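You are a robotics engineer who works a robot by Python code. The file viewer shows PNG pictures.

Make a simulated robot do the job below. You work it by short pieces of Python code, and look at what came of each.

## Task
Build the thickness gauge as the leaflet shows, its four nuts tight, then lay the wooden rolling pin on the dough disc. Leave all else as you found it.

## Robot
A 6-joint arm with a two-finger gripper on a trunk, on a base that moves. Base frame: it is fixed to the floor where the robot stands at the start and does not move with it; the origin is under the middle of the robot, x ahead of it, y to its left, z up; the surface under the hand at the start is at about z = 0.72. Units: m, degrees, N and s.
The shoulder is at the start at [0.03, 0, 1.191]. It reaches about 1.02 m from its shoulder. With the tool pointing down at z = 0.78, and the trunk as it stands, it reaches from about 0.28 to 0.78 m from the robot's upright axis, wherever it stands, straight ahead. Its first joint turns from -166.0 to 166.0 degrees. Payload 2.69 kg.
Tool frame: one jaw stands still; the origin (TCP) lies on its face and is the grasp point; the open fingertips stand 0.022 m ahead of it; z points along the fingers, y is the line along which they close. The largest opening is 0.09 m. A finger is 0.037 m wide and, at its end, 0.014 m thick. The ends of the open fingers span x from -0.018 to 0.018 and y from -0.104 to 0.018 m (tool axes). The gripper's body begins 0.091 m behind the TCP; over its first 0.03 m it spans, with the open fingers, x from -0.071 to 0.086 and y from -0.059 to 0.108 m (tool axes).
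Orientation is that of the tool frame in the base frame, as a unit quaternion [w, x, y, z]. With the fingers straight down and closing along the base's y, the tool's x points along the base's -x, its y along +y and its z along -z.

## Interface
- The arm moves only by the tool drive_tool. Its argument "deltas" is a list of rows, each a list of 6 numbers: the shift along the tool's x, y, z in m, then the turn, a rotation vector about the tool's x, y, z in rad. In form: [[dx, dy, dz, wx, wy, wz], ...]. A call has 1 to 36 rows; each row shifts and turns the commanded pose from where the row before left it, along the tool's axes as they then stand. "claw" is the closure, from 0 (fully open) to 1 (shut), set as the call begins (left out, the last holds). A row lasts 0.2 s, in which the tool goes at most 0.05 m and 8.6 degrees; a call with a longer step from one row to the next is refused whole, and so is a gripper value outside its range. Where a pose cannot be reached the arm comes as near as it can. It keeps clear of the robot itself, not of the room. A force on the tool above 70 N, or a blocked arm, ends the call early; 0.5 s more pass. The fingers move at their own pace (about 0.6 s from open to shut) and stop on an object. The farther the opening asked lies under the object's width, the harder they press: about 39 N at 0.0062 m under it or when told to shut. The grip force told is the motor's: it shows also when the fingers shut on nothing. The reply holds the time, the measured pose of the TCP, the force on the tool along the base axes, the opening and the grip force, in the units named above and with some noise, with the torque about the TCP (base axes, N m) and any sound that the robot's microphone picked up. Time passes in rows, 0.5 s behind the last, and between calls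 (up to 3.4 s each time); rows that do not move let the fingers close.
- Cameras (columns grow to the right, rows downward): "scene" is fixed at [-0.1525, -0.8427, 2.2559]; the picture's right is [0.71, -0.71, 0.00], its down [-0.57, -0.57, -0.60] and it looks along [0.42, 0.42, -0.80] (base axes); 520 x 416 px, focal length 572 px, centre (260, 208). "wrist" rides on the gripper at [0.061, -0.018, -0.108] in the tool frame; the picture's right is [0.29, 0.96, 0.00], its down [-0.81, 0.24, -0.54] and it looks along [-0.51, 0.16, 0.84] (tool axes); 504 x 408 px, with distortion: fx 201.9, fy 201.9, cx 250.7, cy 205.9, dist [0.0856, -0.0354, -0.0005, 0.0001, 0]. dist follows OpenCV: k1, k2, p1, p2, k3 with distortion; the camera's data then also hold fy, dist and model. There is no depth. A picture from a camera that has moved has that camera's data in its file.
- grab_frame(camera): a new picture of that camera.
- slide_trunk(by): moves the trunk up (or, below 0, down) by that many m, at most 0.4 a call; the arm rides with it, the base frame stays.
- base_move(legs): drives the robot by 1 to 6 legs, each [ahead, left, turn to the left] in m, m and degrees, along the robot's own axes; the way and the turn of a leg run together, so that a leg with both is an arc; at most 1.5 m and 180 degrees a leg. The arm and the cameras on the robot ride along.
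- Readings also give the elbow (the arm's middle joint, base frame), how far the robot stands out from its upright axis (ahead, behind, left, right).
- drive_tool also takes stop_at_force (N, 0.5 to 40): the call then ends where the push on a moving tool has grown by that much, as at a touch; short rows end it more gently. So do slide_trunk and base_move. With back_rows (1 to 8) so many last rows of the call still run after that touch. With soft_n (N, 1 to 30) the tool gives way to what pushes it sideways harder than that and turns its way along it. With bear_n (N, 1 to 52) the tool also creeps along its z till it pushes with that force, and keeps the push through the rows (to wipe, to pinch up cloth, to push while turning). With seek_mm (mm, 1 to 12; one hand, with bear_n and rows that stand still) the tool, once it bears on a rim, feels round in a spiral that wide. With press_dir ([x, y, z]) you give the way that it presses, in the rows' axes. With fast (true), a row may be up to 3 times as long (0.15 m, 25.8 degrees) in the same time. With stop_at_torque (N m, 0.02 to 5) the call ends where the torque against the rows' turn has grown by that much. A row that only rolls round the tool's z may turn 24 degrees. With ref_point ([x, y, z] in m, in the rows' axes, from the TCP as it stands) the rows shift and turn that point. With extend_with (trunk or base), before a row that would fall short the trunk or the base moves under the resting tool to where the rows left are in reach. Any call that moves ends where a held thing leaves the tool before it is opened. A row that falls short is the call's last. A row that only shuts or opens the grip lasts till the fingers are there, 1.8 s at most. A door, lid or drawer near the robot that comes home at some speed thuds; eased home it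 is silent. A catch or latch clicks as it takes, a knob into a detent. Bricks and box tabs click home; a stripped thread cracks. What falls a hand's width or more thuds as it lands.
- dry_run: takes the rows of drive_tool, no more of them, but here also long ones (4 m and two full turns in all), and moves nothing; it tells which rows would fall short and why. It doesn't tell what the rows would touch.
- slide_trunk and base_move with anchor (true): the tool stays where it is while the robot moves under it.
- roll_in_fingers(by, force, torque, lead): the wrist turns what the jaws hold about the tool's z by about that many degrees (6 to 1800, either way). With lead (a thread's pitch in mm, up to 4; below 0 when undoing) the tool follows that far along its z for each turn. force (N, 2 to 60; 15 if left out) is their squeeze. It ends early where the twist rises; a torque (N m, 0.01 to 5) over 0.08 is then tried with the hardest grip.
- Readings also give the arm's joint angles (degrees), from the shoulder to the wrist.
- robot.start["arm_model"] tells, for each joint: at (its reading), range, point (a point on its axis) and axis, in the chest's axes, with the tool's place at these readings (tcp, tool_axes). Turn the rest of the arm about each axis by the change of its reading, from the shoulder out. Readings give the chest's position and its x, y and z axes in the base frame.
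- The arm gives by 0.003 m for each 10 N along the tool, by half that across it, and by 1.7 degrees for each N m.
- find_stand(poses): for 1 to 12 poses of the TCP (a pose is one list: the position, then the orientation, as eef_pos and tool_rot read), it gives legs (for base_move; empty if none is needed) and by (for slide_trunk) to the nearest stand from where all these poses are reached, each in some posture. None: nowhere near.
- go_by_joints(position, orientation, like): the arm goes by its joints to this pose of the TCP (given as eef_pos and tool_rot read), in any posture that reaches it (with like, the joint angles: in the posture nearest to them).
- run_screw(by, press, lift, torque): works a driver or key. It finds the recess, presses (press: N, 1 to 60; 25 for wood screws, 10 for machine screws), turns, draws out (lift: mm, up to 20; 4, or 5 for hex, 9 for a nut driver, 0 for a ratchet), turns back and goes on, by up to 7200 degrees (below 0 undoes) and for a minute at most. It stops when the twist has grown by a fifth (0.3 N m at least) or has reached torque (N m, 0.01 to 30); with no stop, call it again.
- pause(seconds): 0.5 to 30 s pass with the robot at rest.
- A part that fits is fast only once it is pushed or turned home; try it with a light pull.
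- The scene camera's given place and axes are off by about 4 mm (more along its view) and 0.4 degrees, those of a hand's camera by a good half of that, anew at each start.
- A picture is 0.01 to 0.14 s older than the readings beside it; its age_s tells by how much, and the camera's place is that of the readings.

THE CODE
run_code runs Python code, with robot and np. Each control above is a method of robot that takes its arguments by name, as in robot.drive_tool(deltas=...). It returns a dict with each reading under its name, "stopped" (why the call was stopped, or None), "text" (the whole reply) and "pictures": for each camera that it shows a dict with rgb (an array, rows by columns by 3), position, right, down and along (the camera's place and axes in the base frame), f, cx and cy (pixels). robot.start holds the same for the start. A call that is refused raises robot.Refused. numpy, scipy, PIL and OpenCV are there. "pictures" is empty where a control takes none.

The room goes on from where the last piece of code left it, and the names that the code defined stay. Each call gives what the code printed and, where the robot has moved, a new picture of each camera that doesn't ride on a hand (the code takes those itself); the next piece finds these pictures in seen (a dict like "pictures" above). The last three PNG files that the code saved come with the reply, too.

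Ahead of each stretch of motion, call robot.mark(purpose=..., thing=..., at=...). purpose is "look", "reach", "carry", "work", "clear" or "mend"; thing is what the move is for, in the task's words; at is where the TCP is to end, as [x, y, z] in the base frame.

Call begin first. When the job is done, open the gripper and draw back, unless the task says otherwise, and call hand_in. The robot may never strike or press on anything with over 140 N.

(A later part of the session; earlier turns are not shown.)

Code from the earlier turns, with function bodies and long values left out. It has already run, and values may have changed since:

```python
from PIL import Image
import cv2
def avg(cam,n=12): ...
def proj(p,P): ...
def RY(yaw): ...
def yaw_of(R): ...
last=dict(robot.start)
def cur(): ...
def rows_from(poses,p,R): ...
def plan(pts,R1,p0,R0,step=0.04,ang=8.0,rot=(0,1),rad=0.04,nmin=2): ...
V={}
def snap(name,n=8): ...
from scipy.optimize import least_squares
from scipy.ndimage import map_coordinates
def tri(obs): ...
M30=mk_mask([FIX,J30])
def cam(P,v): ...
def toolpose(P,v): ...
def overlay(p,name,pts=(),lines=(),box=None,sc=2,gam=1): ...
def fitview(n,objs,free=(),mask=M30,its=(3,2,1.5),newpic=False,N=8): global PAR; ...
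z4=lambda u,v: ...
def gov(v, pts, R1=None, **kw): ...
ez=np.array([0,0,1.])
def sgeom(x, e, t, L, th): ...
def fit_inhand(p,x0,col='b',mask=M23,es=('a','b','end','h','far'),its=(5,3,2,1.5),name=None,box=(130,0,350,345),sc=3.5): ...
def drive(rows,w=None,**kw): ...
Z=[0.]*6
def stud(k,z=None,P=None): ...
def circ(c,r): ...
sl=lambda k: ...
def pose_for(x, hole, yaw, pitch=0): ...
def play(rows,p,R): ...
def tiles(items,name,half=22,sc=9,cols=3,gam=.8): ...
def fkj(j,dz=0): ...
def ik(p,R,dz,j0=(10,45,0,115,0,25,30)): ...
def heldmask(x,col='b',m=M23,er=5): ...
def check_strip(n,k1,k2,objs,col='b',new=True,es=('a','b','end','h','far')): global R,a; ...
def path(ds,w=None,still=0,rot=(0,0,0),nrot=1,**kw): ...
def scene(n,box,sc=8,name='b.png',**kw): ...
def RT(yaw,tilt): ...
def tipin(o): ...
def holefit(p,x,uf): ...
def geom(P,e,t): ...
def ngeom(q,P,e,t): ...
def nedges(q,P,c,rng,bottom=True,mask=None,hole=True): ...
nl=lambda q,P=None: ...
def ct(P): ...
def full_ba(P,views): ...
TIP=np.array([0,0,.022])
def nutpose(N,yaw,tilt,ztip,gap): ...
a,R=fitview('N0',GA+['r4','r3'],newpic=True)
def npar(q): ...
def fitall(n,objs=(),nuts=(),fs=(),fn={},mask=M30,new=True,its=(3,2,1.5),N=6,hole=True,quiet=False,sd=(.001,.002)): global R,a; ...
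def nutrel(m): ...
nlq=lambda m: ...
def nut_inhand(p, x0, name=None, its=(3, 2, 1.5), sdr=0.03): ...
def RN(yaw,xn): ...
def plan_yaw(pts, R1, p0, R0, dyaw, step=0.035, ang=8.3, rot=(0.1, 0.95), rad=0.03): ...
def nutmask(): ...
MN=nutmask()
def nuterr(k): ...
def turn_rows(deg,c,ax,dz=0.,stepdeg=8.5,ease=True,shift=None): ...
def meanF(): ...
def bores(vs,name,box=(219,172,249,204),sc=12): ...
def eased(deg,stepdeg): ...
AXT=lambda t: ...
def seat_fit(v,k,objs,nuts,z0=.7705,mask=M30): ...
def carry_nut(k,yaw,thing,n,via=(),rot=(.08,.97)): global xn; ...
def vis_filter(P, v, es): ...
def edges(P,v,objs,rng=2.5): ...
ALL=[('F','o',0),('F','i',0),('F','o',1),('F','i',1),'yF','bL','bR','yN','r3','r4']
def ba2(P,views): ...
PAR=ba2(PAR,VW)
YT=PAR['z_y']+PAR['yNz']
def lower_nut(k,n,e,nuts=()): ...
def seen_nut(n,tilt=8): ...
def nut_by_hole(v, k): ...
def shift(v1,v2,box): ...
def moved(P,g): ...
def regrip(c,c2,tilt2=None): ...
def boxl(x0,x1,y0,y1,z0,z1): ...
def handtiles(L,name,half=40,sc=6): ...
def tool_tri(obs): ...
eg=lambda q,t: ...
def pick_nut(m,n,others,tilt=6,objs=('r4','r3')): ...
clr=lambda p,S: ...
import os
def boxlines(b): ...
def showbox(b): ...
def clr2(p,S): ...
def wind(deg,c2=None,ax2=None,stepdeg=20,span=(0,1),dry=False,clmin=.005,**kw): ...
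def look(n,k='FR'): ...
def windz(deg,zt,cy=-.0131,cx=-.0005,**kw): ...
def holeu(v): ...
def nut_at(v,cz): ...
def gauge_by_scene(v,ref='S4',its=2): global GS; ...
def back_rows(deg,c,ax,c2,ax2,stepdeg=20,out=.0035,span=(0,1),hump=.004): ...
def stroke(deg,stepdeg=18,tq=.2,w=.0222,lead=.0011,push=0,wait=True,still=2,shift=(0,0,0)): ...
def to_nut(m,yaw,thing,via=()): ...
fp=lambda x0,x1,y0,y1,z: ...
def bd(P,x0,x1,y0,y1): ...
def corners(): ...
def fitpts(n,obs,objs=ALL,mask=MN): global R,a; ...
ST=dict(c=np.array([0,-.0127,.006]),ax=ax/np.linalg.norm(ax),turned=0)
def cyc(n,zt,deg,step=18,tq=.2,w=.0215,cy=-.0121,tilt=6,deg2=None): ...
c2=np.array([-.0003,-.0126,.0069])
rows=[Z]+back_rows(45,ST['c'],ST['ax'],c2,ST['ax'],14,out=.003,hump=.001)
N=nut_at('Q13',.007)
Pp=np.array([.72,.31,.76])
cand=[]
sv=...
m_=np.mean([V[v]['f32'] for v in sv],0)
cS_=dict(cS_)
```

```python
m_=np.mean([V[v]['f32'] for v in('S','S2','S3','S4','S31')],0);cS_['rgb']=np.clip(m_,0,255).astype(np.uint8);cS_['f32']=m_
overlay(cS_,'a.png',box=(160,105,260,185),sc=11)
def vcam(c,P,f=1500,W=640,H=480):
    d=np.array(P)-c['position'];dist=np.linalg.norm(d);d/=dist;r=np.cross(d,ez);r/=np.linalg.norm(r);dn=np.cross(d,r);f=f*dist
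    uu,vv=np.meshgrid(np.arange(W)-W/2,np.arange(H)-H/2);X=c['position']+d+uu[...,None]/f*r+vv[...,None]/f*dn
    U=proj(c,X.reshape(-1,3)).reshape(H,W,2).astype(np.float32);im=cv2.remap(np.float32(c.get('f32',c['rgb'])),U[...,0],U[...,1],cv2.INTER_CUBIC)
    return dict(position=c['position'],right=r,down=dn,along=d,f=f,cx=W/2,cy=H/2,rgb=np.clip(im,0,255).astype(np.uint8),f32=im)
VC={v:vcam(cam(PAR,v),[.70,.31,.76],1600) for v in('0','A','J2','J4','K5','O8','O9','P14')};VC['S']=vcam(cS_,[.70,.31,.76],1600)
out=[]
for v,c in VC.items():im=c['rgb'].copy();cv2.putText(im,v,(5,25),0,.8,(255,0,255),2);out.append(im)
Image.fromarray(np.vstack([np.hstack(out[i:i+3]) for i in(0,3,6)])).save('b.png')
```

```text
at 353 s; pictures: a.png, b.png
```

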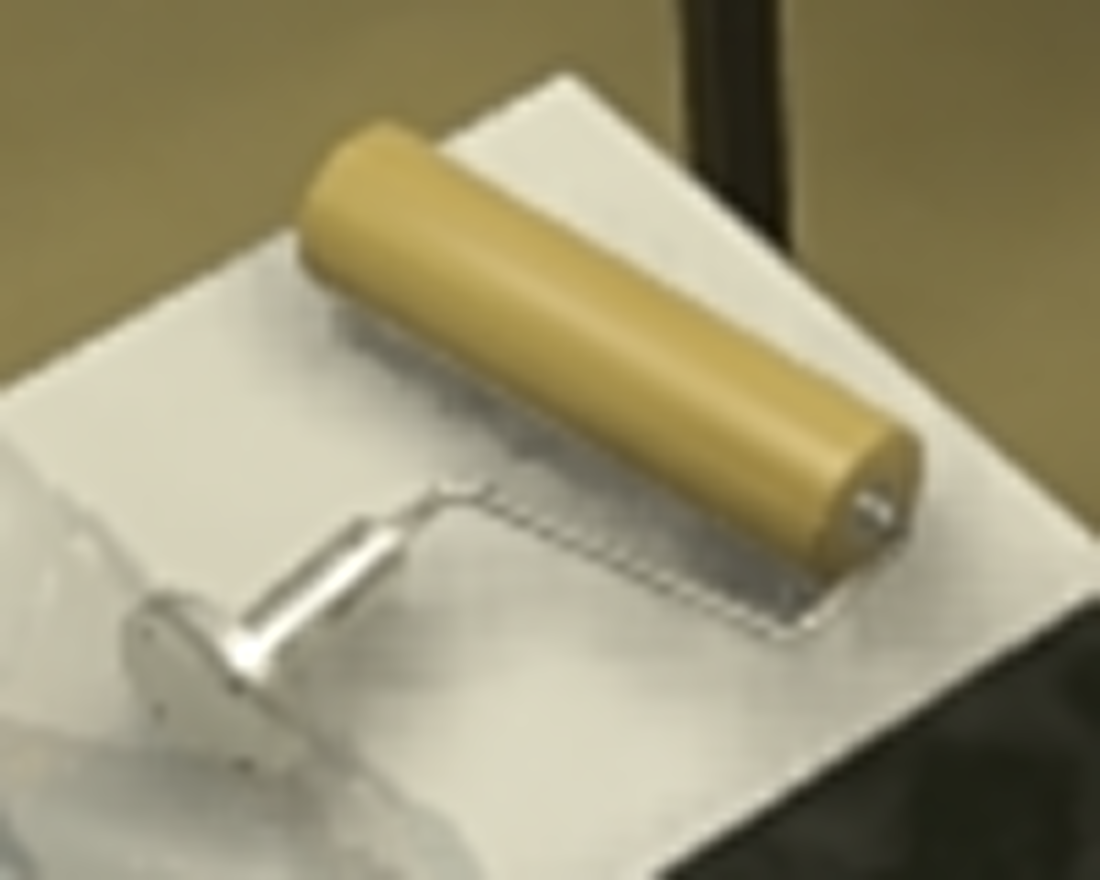

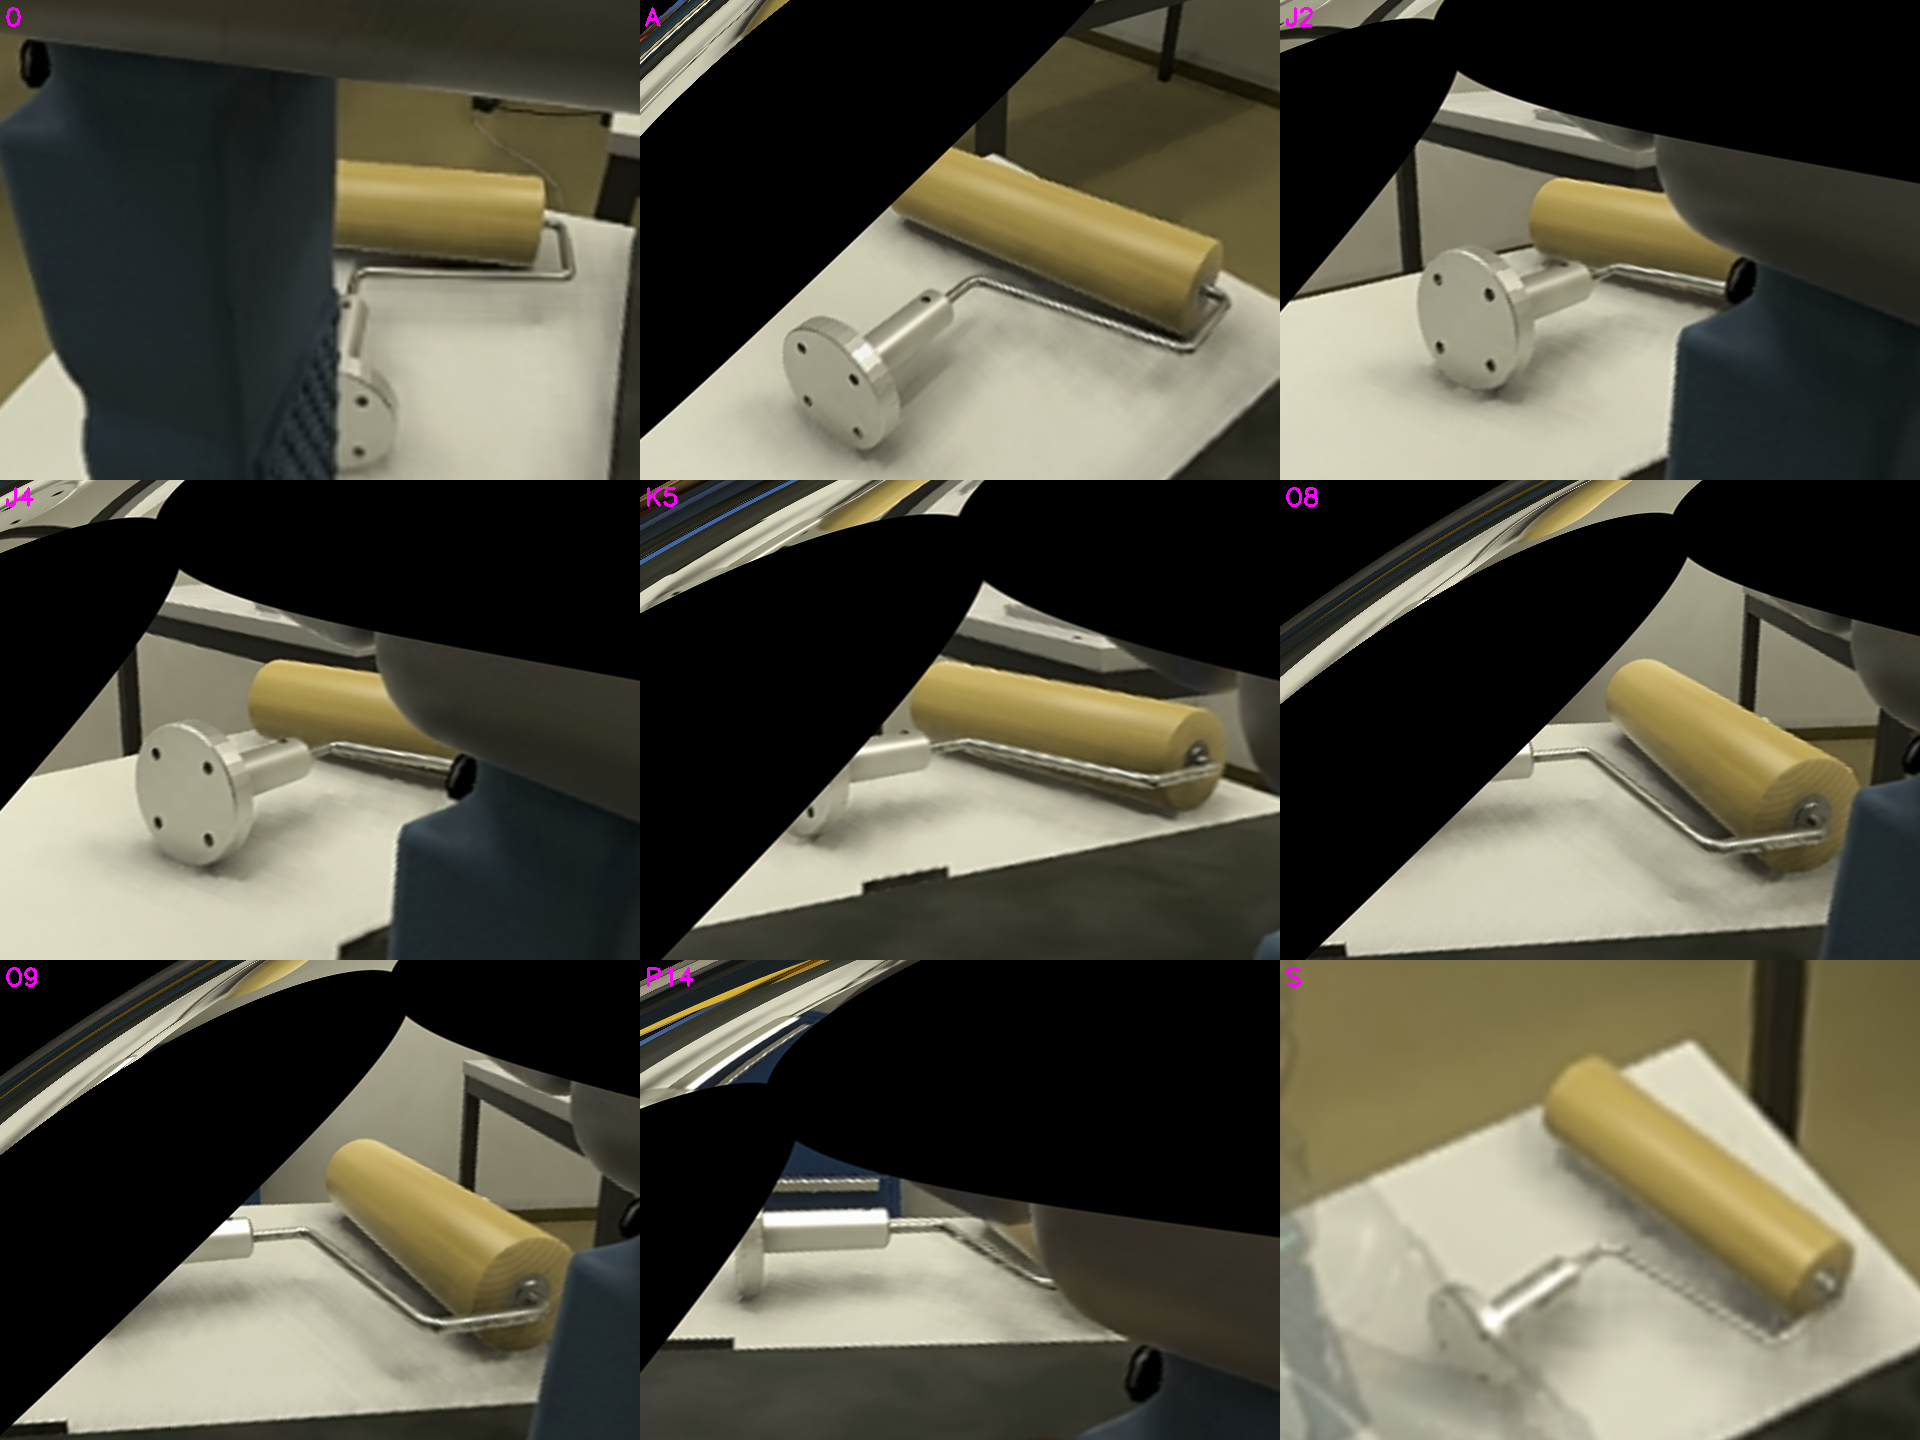

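```python
off={'0':(0,0),'A':(640,0),'J2':(1280,0),'J4':(0,480),'K5':(640,480),'O8':(1280,480),'O9':(0,960),'P14':(640,960),'S':(1280,960)}
OB={'hub':{'A':(1208,283),'K5':(1198,755),'O8':(1810,814),'O9':(528,1293),'S':(1825,1283),'0':(541,217)},
'bend1':{'0':(571,272),'A':(1189,349),'K5':(1156,781),'O8':(1716,848),'O9':(432,1327),'S':(1778,1343)},
'bend2':{'0':(357,273),'A':(974,280),'J2':(1612,267),'J4':(332,746),'K5':(961,744),'O8':(1585,752),'O9':(305,1232),'P14':(943,1225),'S':(1608,1248)},
'flange':{'A':(829,389),'J2':(1464,321),'J4':(182.5,795)}}
PW={}
for k,o in OB.items():
    obs=[(VC[v],np.array(u)-off[v]) for v,u in o.items()];PW[k]=tri(obs);print(k,PW[k],[np.round(proj(c,PW[k])[0]-u).tolist() for c,u in obs])
hd=PW['bend2']-PW['flange'];print(np.linalg.norm(hd),np.degrees(np.arctan2(hd[1],hd[0])),np.degrees(np.arcsin(hd[2]/np.linalg.norm(hd))));hd/=np.linalg.norm(hd)
ra=np.cross(ez,hd);ra/=np.linalg.norm(ra);Lh=(PW['hub']-PW['flange'])@hd;RC=PW['flange']+hd*Lh;print(Lh,RC,(PW['hub']-RC)@ra)
def ring(c,ax,r,n=24):
    u=np.cross(ax,ez+[1e-6,0,0]);u/=np.linalg.norm(u);v=np.cross(ax,u);th=np.linspace(0,2*np.pi,n+1);return c+r*(np.cos(th)[:,None]*u+np.sin(th)[:,None]*v)
def pinlines(RC,hd,ra,hl,rr=.03,rf=.04):
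    F=RC-hd*Lh;return [ring(RC+ra*hl*s,ra,rr) for s in(-1,0,1)]+[ring(F,hd,rf),ring(F+hd*.012,hd,rf),ring(F+hd*.082,hd,.0125),np.array([F,RC])]
hl=abs((PW['hub']-RC)@ra);out=[]
for v,c in VC.items():overlay(c,'t.png',lines=pinlines(RC,hd,ra,hl),sc=1);out.append(np.array(Image.open('t.png')))
os.remove('t.png');Image.fromarray(np.vstack([np.hstack(out[i:i+3]) for i in(0,3,6)])).save('b.png')
```

```text
hub [0.7743 0.1784 0.7529] [[0.0, 3.0], [1.0, 2.0], [-1.0, -3.0], [1.0, -3.0], [-0.0, -3.0], [0.0, 1.0]]
bend1 [0.7209 0.1577 0.751 ] [[-1.0, 3.0], [3.0, 0.0], [0.0, 2.0], [-2.0, -2.0], [2.0, -3.0], [-0.0, -1.0]]
bend2 [0.6851 0.2834 0.7507] [[-2.0, 1.0], [1.0, 0.0], [2.0, 2.0], [2.0, 2.0], [3.0, 2.0], [-2.0, -2.0], [-2.0, -2.0], [-1.0, 0.0], [-2.0, -3.0]]
flange [0.5658 0.2695 0.755 ] [[0.0, 0.0], [-1.0, -1.0], [0.0, 1.0]]
0.12025186166732235 6.619528953727298 -2.0447530698896648
0.1966037127402264 [0.7609 0.2922 0.748 ] -0.11452730795857832
at 353 s; pictures: b.png
```

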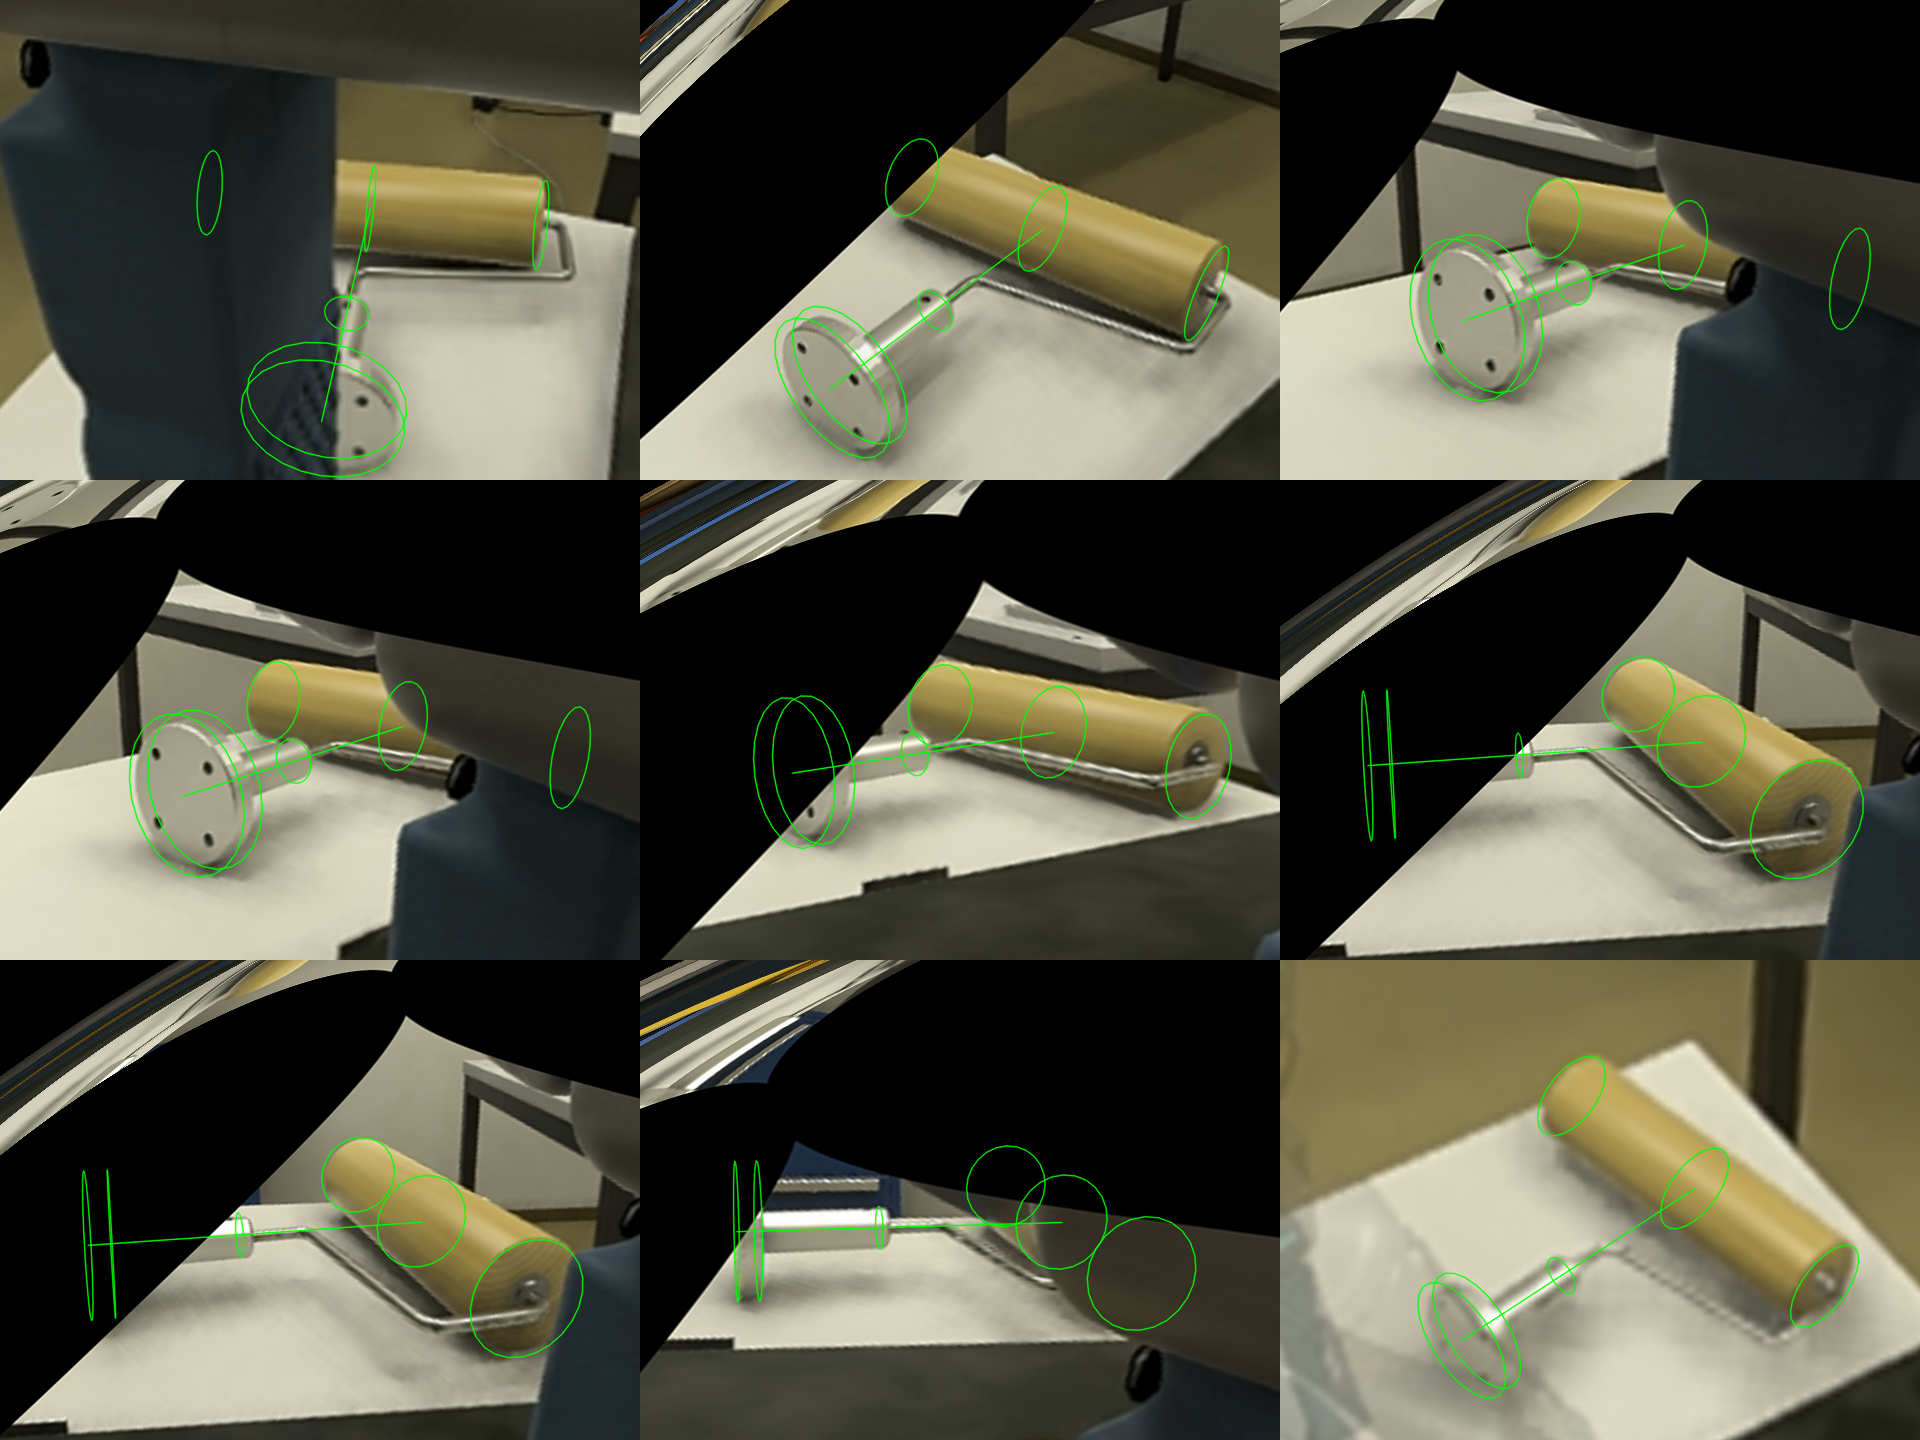

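```python
Dc=np.array([.54,-.125,.75]);cand=[]
rim=ring(Dc,ez,.07,16)
for v in V:
    if v.startswith('S'):continue
    try:c=cam(PAR,v)
    except Exception:continue
    d=rim-c['position'];ok=d@c['along']>.5*np.linalg.norm(d,axis=1);u=proj(c,rim);ok&=(u[:,0]>0)&(u[:,0]<503)&(u[:,1]>0)&(u[:,1]<407)
    ui=np.clip(u.astype(int),0,[503,407]);ok&=(M30[ui[:,1],ui[:,0]]>0)==(M30[10,10]>0)
    if ok.sum()>=9:cand.append((v,int(ok.sum()),c['position'].round(2).tolist()))
print(cand)
sel=[]
for v,n,p in sorted(cand,key=lambda x:-x[1]):
    if all(np.linalg.norm(np.array(p)-q)>.04 for _,q in sel):sel.append((v,np.array(p)))
DC={v:vcam(cam(PAR,v),Dc,3000) for v,_ in sel[:8]};DC['S']=vcam(cam(PAR,'S31'),Dc,3000);out=[]
for v,c in DC.items():im=c['rgb'].copy();cv2.putText(im,v,(5,25),0,.8,(255,0,255),2);out.append(im)
while len(out)%3:out.append(out[0]*0)
Image.fromarray(np.vstack([np.hstack(out[i:i+3]) for i in range(0,len(out),3)])).save('b.png')
```

```text
[('B', 15, [0.46, -0.13, 1.0]), ('J0', 17, [0.41, -0.09, 0.92]), ('J1', 17, [0.41, -0.09, 0.92]), ('J5', 9, [0.35, -0.04, 0.89]), ('M4', 12, [0.4, -0.02, 0.9]), ('M5', 12, [0.4, -0.02, 0.9]), ('M6', 12, [0.4, -0.02, 0.88]), ('M7', 12, [0.4, -0.02, 0.88]), ('N7', 10, [0.33, -0.21, 0.89]), ('O5', 10, [0.74, -0.01, 0.89]), ('O6', 10, [0.73, -0.01, 0.89]), ('O7', 11, [0.74, -0.01, 0.89]), ('P7', 11, [0.62, -0.28, 0.89]), ('P9', 11, [0.62, -0.28, 0.89]), ('P10', 11, [0.61, -0.28, 0.89]), ('P12', 11, [0.61, -0.28, 0.89]), ('P14', 11, [0.61, -0.28, 0.89]), ('P15', 14, [0.6, -0.3, 0.89]), ('P16', 13, [0.63, -0.29, 0.89]), ('P18', 11, [0.62, -0.28, 0.89]), ('P20', 11, [0.61, -0.28, 0.89]), ('P21', 11, [0.61, -0.28, 0.89]), ('P25', 11, [0.61, -0.28, 0.89]), ('Q6', 9, [0.46, 0.01, 0.89]), ('Q8', 9, [0.46, 0.01, 0.89]), ('Q10', 9, [0.46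, 0.01, 0.89]), ('Q12', 13, [0.44, 0.03, 0.89]), ('Q14', 12, [0.41, 0.04, 0.89])]
at 353 s; pictures: b.png
```

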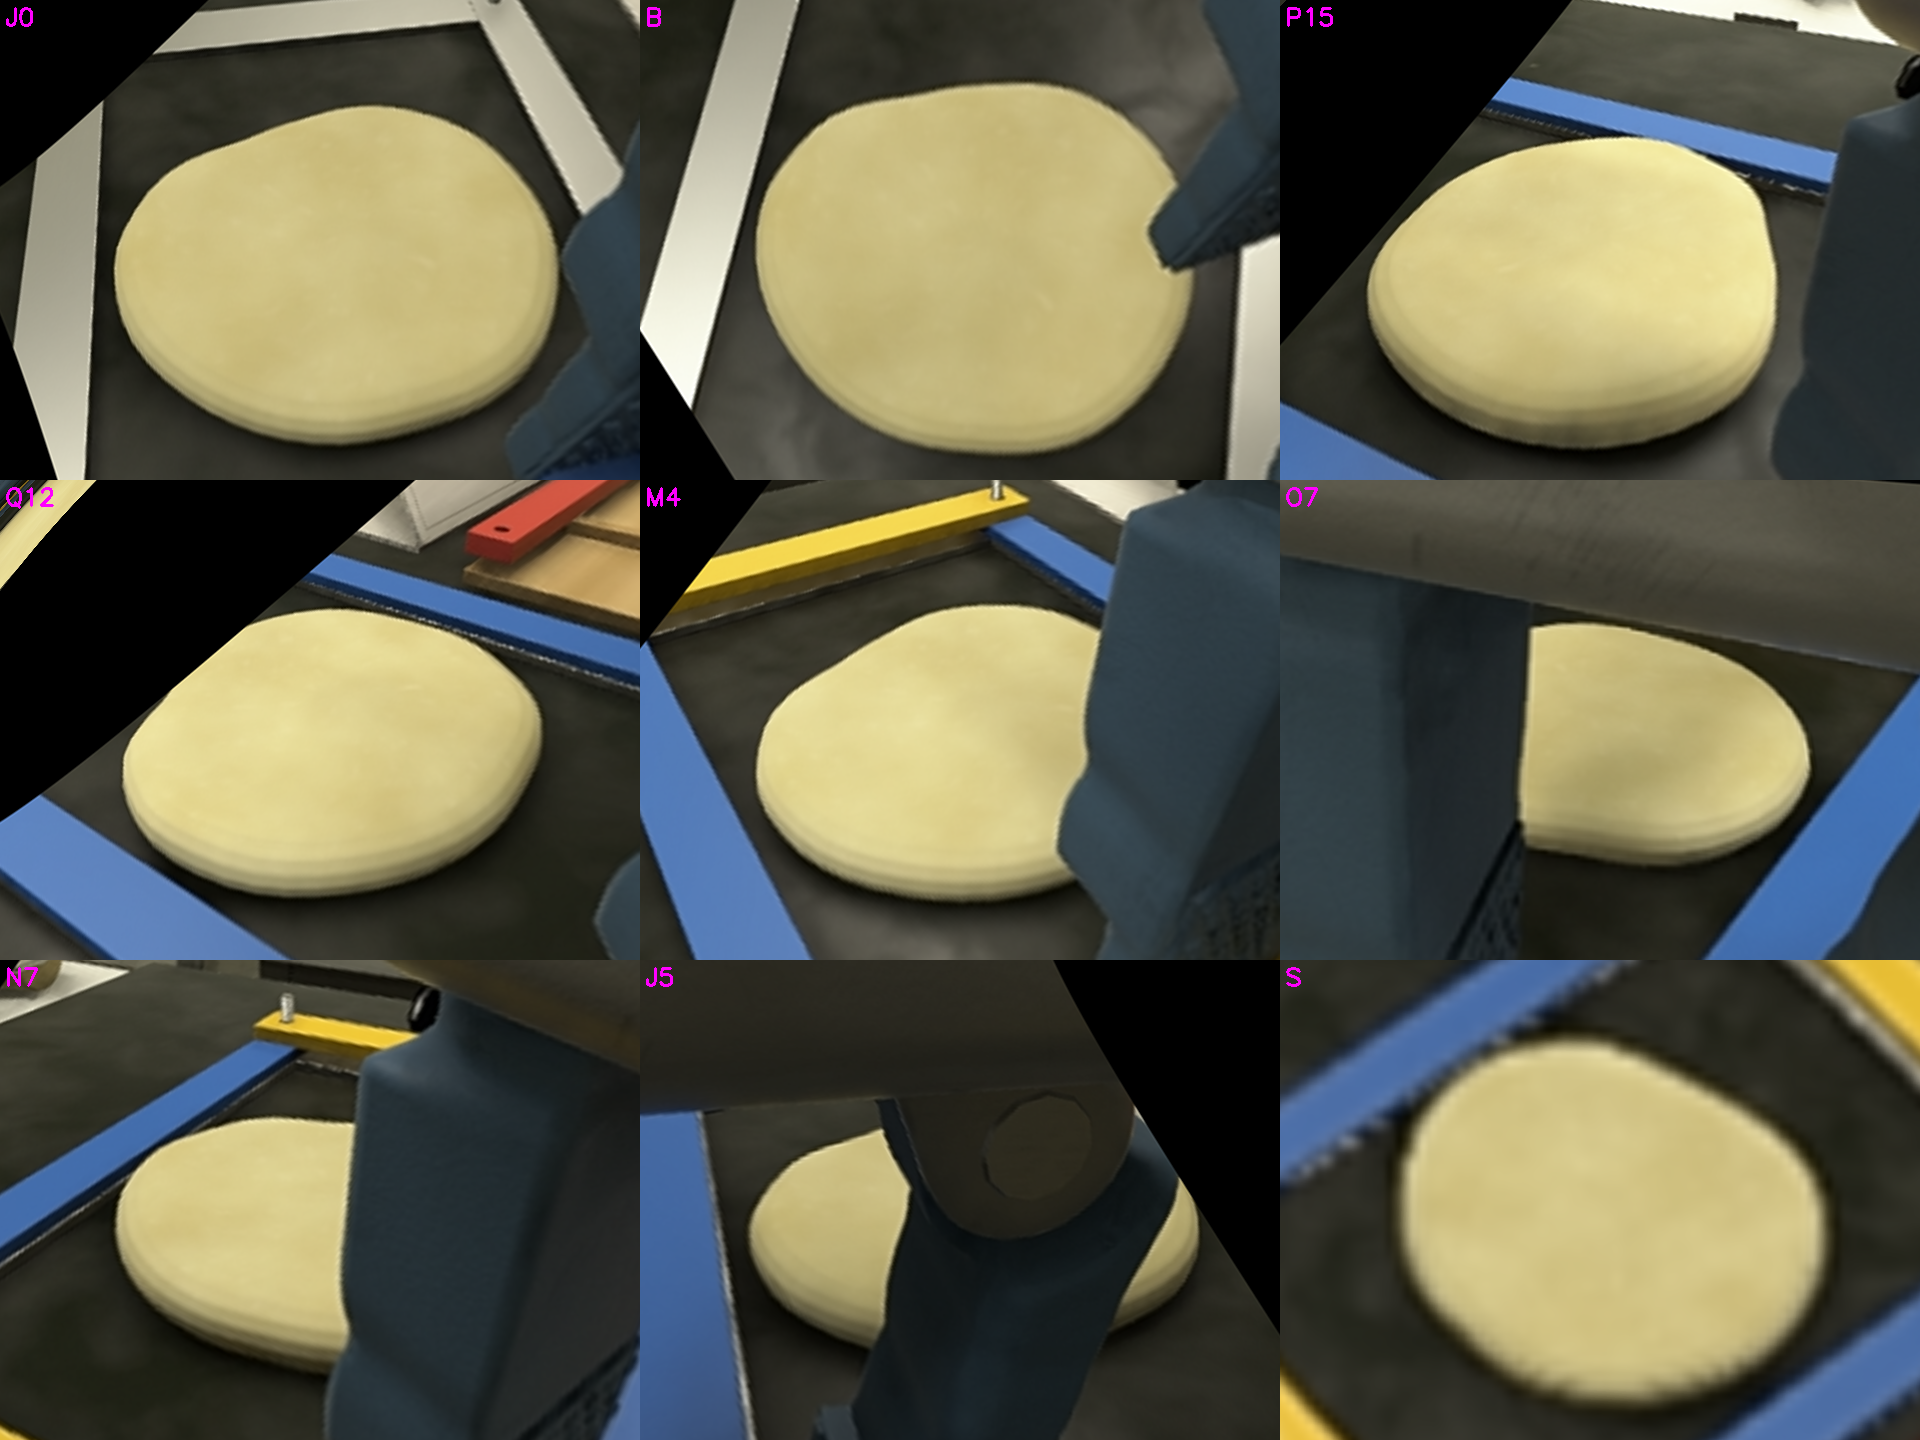

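```python
obs=[(DC['J0'],(423,266)),(DC['B'],(405,301)),(DC['P15'],(228,269)),(DC['Q12'],(410,208))];M_=tri(obs);print(M_,[np.round(proj(c,M_)[0]-u) for c,u in obs])
# carve the dough by its outlines
g=np.stack(np.meshgrid(np.arange(.46,.63,.001),np.arange(-.21,-.04,.001),np.arange(.738,.766,.002),indexing='ij'),-1);X=g.reshape(-1,3);keep=np.ones(len(X),bool)
for v in('J0','P15','S'):
    c=DC[v];f=c['f32'];m=((f[...,0]-f[...,2])>30)&(f[...,0]>90);n,lab=cv2.connectedComponents(m.astype(np.uint8));m=lab==lab[260,320];u=np.clip(np.round(proj(c,X)).astype(int),0,[639,479]);keep&=m[u[:,1],u[:,0]]
K=keep.reshape(g.shape[:3])
for i in range(0,g.shape[2]):
    P=g[:,:,i][K[:,:,i]];print(round(P[0,2],3),len(P),P[:,:2].mean(0),P[:,:2].min(0),P[:,:2].max(0))
DP=g[:,:,5][K[:,:,5]]
```

```text
[ 0.5203 -0.1535  0.7535] [array([-1., -3.]), array([-1.,  1.]), array([0., 1.]), array([2., 0.])]
0.738 14264 [ 0.5394 -0.1266] [ 0.476 -0.198] [ 0.601 -0.055]
0.74 14474 [ 0.5389 -0.1276] [ 0.475 -0.2  ] [ 0.601 -0.056]
0.742 14677 [ 0.5384 -0.1286] [ 0.474 -0.201] [ 0.601 -0.056]
0.744 14859 [ 0.538  -0.1296] [ 0.474 -0.202] [ 0.601 -0.057]
0.746 15053 [ 0.5375 -0.1305] [ 0.473 -0.204] [ 0.601 -0.057]
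0.748 15184 [ 0.537  -0.1313] [ 0.472 -0.204] [ 0.601 -0.057]
0.75 15031 [ 0.5367 -0.1315] [ 0.473 -0.203] [ 0.601 -0.058]
0.752 14386 [ 0.5365 -0.1316] [ 0.475 -0.202] [ 0.599 -0.058]
0.754 13531 [ 0.5364 -0.1326] [ 0.476 -0.2  ] [ 0.597 -0.061]
0.756 12678 [ 0.5362 -0.1337] [ 0.478 -0.199] [ 0.595 -0.064]
0.758 11832 [ 0.5361 -0.1348] [ 0.48  -0.198] [ 0.592 -0.068]
0.76 11010 [ 0.536  -0.1359] [ 0.482 -0.196] [ 0.59  -0.071]
0.762 10217 [ 0.5358 -0.137 ] [ 0.484 -0.195] [ 0.588 -0.075]
0.764 9435 [ 0.5357 -0.1381] [ 0.486 -0.194] [ 0.586 -0.078]
0.766 8668 [ 0.5356 -0.1392] [ 0.488 -0.193] [ 0.584 -0.082]
at 353 s; pictures: none, as the robot has not moved
```

```python
print([(v,V[v]['rd']['gripper_width'] if V[v].get('rd') else None) for v in list(V)[:14] if not v.startswith('S')])
def side(v,x=.0165):
    C=ct(PAR);yy,zz=np.meshgrid(np.arange(-.12,.03,.00025),np.arange(-.11,.04,.00025));X=np.stack([yy*0+x,yy,zz],-1);U=proj(C,X.reshape(-1,3)).reshape(*yy.shape,2).astype(np.float32)
    im=cv2.remap(np.float32(V[v].get('f32',V[v]['rgb'])),U[...,0],U[...,1],cv2.INTER_CUBIC);im=(255*(np.clip(im,0,255)/255)**.6).astype(np.uint8)
    for k in range(0,600,40):
        for j in range(0,600,40):cv2.circle(im,(k,j),1,(255,0,255),-1)
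        cv2.putText(im,'%d'%(k/4-120),(k,12),0,.35,(255,0,0),1);cv2.putText(im,'%d'%(k/4-110),(0,k),0,.35,(255,0,0),1)
    return im
Image.fromarray(np.hstack([side(v) for v in('0','Q11','Q14')])).save('a.png')
overlay(V['0'],'b.png',sc=2,gam=.6)
```

```text
[('0', None), ('A', 0.0297), ('B', 0.0297), ('C', 0.0297), ('D', 0.0267), ('E', 0.0267), ('F1', 0.0267), ('F2', 0.0267), ('G0', 0.0175), ('G1', 0.0285), ('H0', 0.032), ('H1', 0.032), ('H2', 0.0233)]
at 353 s; pictures: a.png, b.png
```

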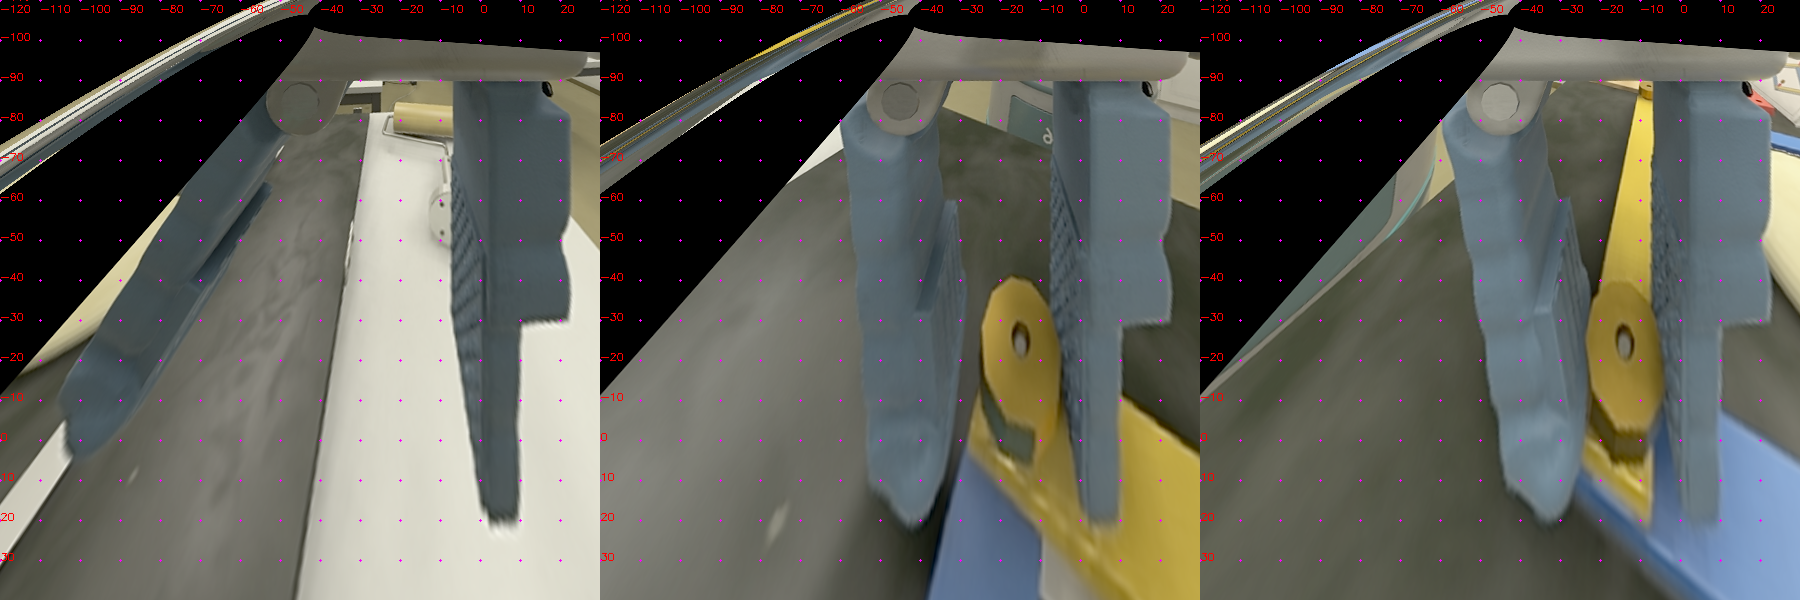

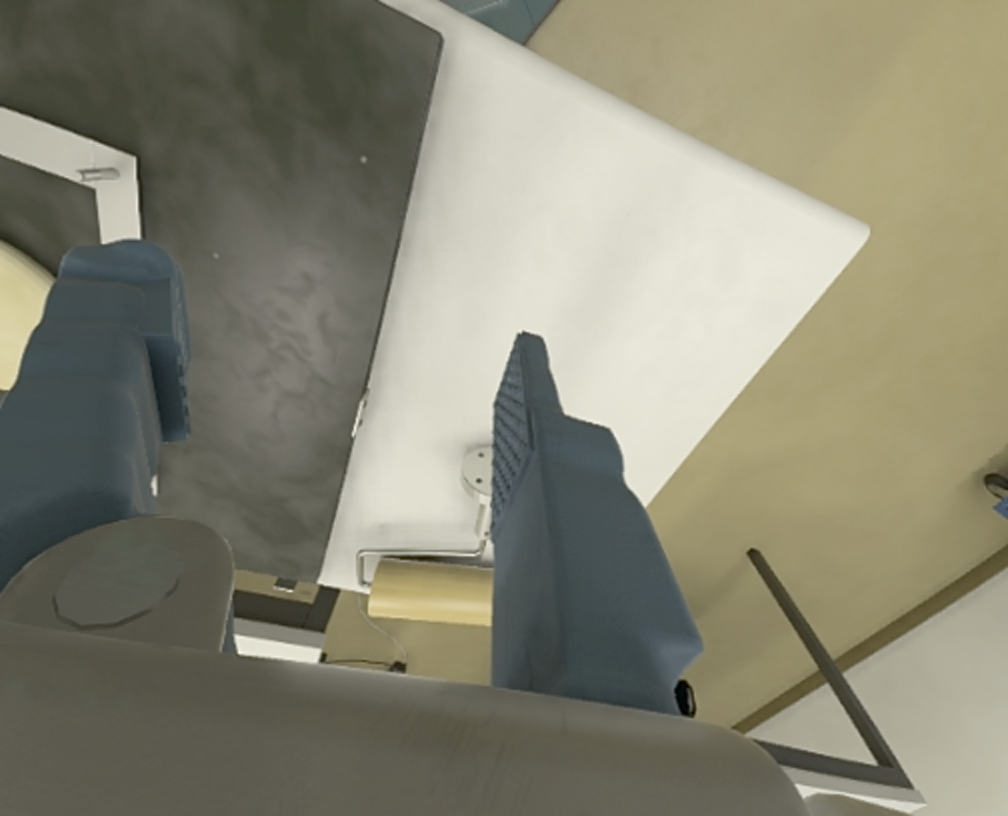

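```python
RC=np.array([.760,.292,.750]);YW=-83.4;TL=12;gR=RT(YW,TL);CR=np.array([0,-.029,.001])
gp=RC-gR@(CR-[0,.005,0]);hov=gp+[0,0,.066]
p0,R0_=cur();out=RY(yaw_of(R0_))[:,1]*.0035
rows=[Z]+rows_from([(p0+out+.002*ez,R0_)],p0,R0_)+plan([p0+out+.05*ez,hov+[-.03,-.02,.012],hov],gR,p0+out+.002*ez,R0_,step=.04,rot=(.12,.85),rad=.03)
print(len(rows),robot.dry_run(deltas=rows)['text']);print([p.round(3).tolist() for p,_ in play(np.array(rows),p0,R0_)])
for tgt in(gp,gp+[0,0,.1],gp+[.015,0,0],gp+[.015,0,.1],gp+[.03,0,0]):
    r=robot.dry_run(deltas=rows_from([(tgt,gR)],p0,R0_));wc=tgt-.238*gR[:,2];d=np.linalg.norm(wc-[.03,0,.973]);print(tgt,d,np.degrees(np.arccos(np.clip((d*d-.407**2-.376**2)/2/.407/.376,-1,1))),r['text'])
```

```text
17 every row is in reach
[[0.419, -0.03, 0.779], [0.422, -0.031, 0.781], [0.422, -0.031, 0.797], [0.43, -0.024, 0.825], [0.459, 0.002, 0.83], [0.489, 0.029, 0.83], [0.518, 0.055, 0.831], [0.548, 0.082, 0.832], [0.577, 0.109, 0.832], [0.607, 0.135, 0.833], [0.637, 0.162, 0.833], [0.666, 0.189, 0.834], [0.696, 0.215, 0.835], [0.726, 0.242, 0.835], [0.755, 0.269, 0.835], [0.78, 0.287, 0.829], [0.793, 0.296, 0.824]]
[0.7928 0.2958 0.758 ] 0.7705939382371921 20.441986957833244 every row is in reach
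[0.7928 0.2958 0.858 ] 0.7793486206188743 11.07964495906142 every row is in reach
[0.8078 0.2958 0.758 ] 0.7845063853862998 0.0 every row is in reach
[0.8078 0.2958 0.858 ] 0.7931075106973292 0.0 would fall short: row 1 (row 1: the arm is stretched; short by 0.009 m and 0.0 degrees; the last pose is in reach with the trunk moved by 0.1 m; with extend_with the robot looks for a place from which the rows are in reach)
[0.8228 0.2958 0.758 ] 0.7984582141701903 0.0 would fall short: row 1 (row 1: the arm is stretched; short by 0.015 m and 1.0 degrees; no clear posture reaches the last pose from here; it does with the base 0.1 m ahead and 0.0 to the left; it does with the tool turned by [23.0, -19.0, 4.0] degrees about the base axes; with extend_with the robot looks for a place from which the rows are in reach)
at 353 s; pictures: scene
```

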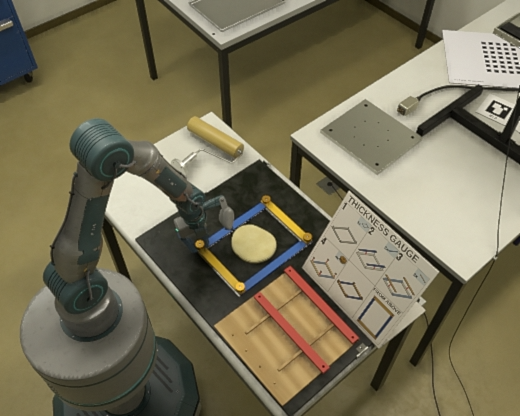

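```python
TL=14;gR=RT(YW,TL);CR=np.array([0,-.029,.002]);GO=-.006
gp=RC+ra*GO-gR@(CR-[0,.004,0]);hov=gp+[-.004,0,.066]
rows=[Z]+rows_from([(p0+out+.002*ez,R0_)],p0,R0_)+plan([p0+out+.05*ez,hov+[-.035,-.025,.012],hov],gR,p0+out+.002*ez,R0_,step=.034,rot=(.12,.7),rad=.03)
dr=robot.dry_run(deltas=rows)['text'];print(len(rows),dr);assert'every row'in dr
robot.mark(purpose='reach',thing='wooden rolling pin',at=[float(v) for v in gp])
drive(rows+[Z,Z],w=.074)
snap('R0',12);c=cam(PAR,'R0');a,R=toolpose(PAR,'R0');print(last['joint angles'],last['chest position'] if 'chest position' in last else '',R.T@(RC-a))
Lh=.195;hd=RC-PW['flange'];hd/=np.linalg.norm(hd)
overlay(c,'a.png',lines=pinlines(RC,hd,ra,.112,.029,.035)+[np.array([PW['bend2'],PW['bend1']])],sc=2,gam=.8)
V['S37']=avg('scene',12);gauge_by_scene('S37');overlay(cam(PAR,'S37'),'b.png',box=(180,185,325,305),sc=6)
```

```text
20 every row is in reach
t 359.3 pos [0.7882, 0.288, 0.8255] yaw -83.60 zax [0.2408 0.0192] F [-0.4, -0.3, 0.3] T [0.02, 0.05, -0.01] w 0.074 0.0 stop None
    ['mean force: [0.16, -0.13, -0.14]', "joints allow a turn about the tool's z of: [60.0, -280.0]"]
[-22.0, 63.2, 0.0, 41.9, -4.6, 61.4, 107.3] [0.004, 0.0005, 0.9727] [ 0.0076 -0.0446  0.0674]
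gauge shift [-3.53 -0.36] mm 0.24 deg 130 0.1
at 359 s; pictures: scene, a.png, b.png
```

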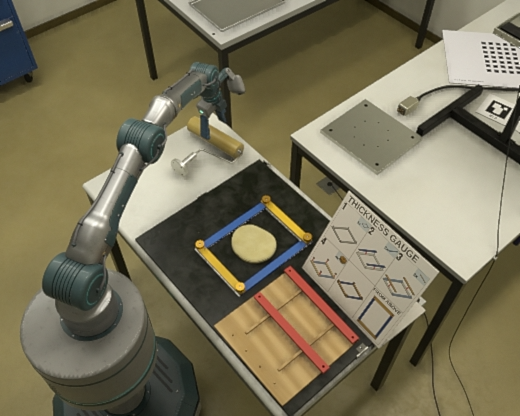

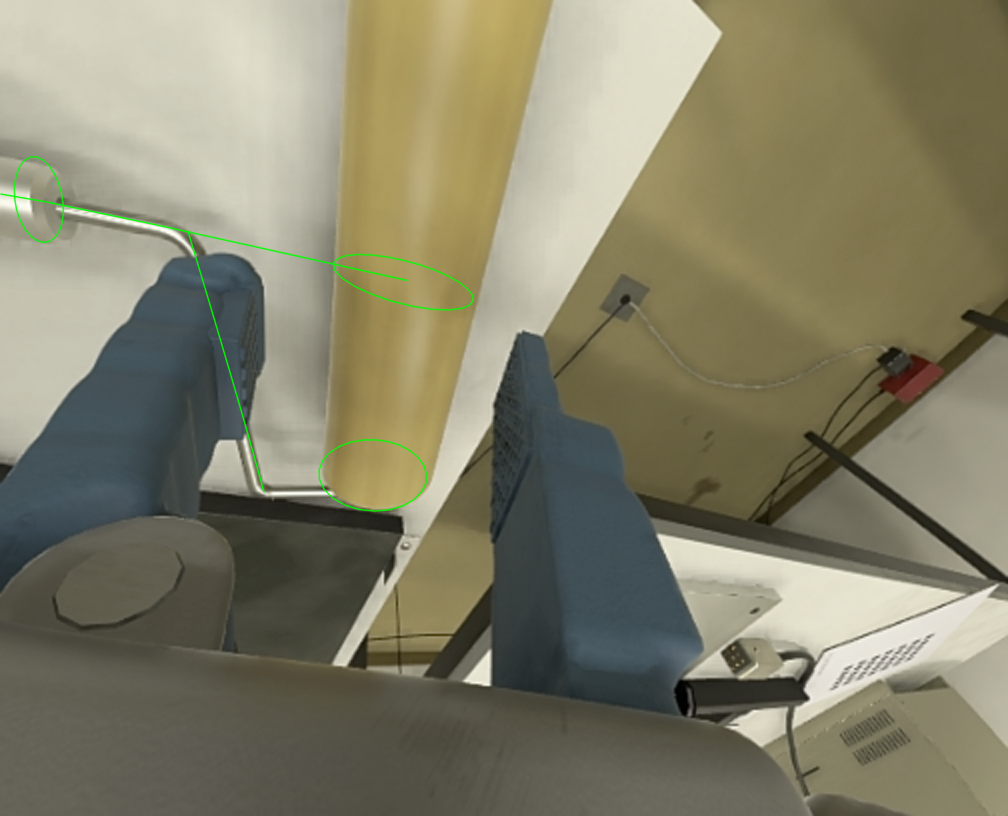

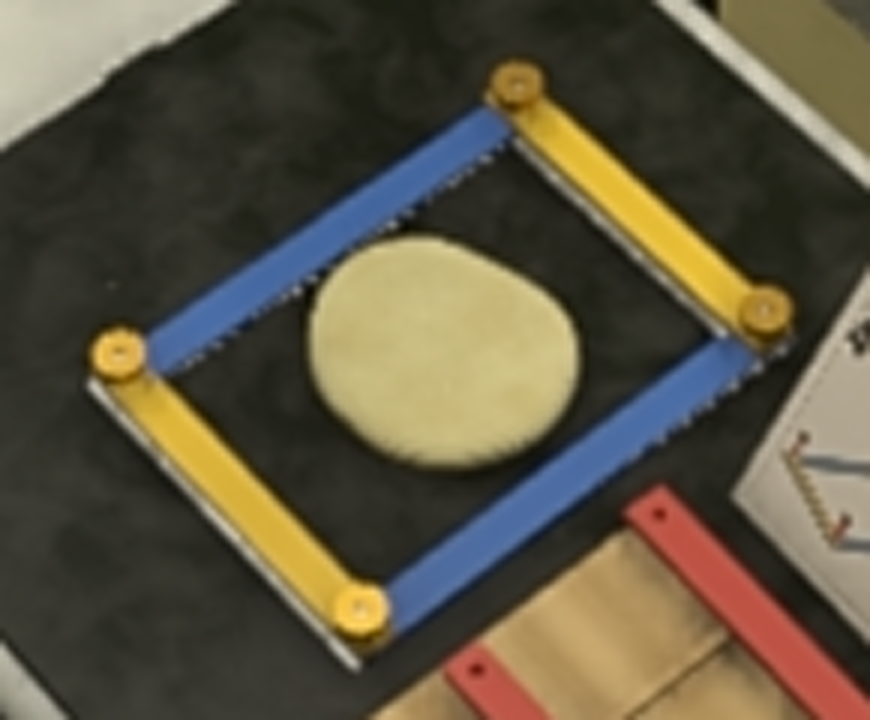

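```python
def sil(c,C,ax,r,s,sg):
    d=c['position']-C;d=d-ax*(d@ax);D=np.linalg.norm(d);d/=D;n=np.cross(ax,d);return C+np.outer(s,ax)+r*(d*r/D+sg*n*np.sqrt(1-(r/D)**2))
def siledges(c,C,ax,r,ss,rng=4):
    out=[];f=c['f32'];g=(f[...,0]-f[...,2])/(f[...,0]+f[...,2]+10)
    for sg in(1,-1):
        u=proj(c,sil(c,C,ax,r,ss,sg));n=proj(c,sil(c,C,ax,r+.001,ss,sg))-u;tg=proj(c,sil(c,C,ax,r,ss+.001,sg))-u;tg/=np.linalg.norm(tg,axis=1,keepdims=True);n-=tg*(n*tg).sum(1,keepdims=True);n/=np.linalg.norm(n,axis=1,keepdims=True)
        for s,ui,ni in zip(ss,u,n):
            if not(5<ui[0]<f.shape[1]-6 and 5<ui[1]<f.shape[0]-6):continue
            k=np.arange(-rng,rng+.01,.2);pf=map_coordinates(f[...,2],[ui[1]+k*ni[1],ui[0]+k*ni[0]],order=1);d=pf[5:]-pf[:-5];i=d.argmax()
            if d[i]>30:out.append((s,sg,ui+ni*(k[i]+.5),ni))
    return out
def cyl(x):an=x[2];return RC+np.array([np.cos(an),np.sin(an),0])*x[0]+ez*x[1],np.array([-np.sin(an),np.cos(an),0]),x[3]
x=np.array([0,0,np.radians(6.6),.029]);cs={'R0':cam(PAR,'R0'),'S':cS_,'O8':cam(PAR,'O8'),'O9':cam(PAR,'O9'),'K5':cam(PAR,'K5')}
for it in range(2):
    E_={v:siledges(c,*cyl(x),np.linspace(-.1,.1,30),4-2*it) for v,c in cs.items()}
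    f=lambda x:np.array([(proj(cs[v],sil(cs[v],*cyl(x),np.array([s]),sg))[0]-u)@n for v in E_ for s,sg,u,n in E_[v]]);s=least_squares(f,x,x_scale=[.001,.001,.01,.001],loss='soft_l1',f_scale=.3);x=s.x
    print(x,np.degrees(x[2]),{v:len(e) for v,e in E_.items()},np.median(abs(s.fun)))
RC2,ra2,rr=cyl(x);print(RC2,ra2,rr)
tc=tri([(cs['R0'],(360.5,16.5)),(cS_,(160+567/11-.5,105+70/11-.5))]);print('table corner',tc)
```

```text
[-0.0009 -0.0022  0.1242  0.0325] 7.1138443574633925 {'R0': 25, 'S': 31, 'O8': 3, 'O9': 5, 'K5': 21} 0.1838614542962752
[-0.0019 -0.0022  0.1249  0.0334] 7.153549633337188 {'R0': 25, 'S': 30, 'O8': 3, 'O9': 3, 'K5': 31} 0.2216354213821566
[0.7581 0.2918 0.7478] [-0.1245  0.9922  0.    ] 0.03339060979244309
table corner [0.8579 0.4215 0.7246]
at 359 s; pictures: none, as the robot has not moved
```

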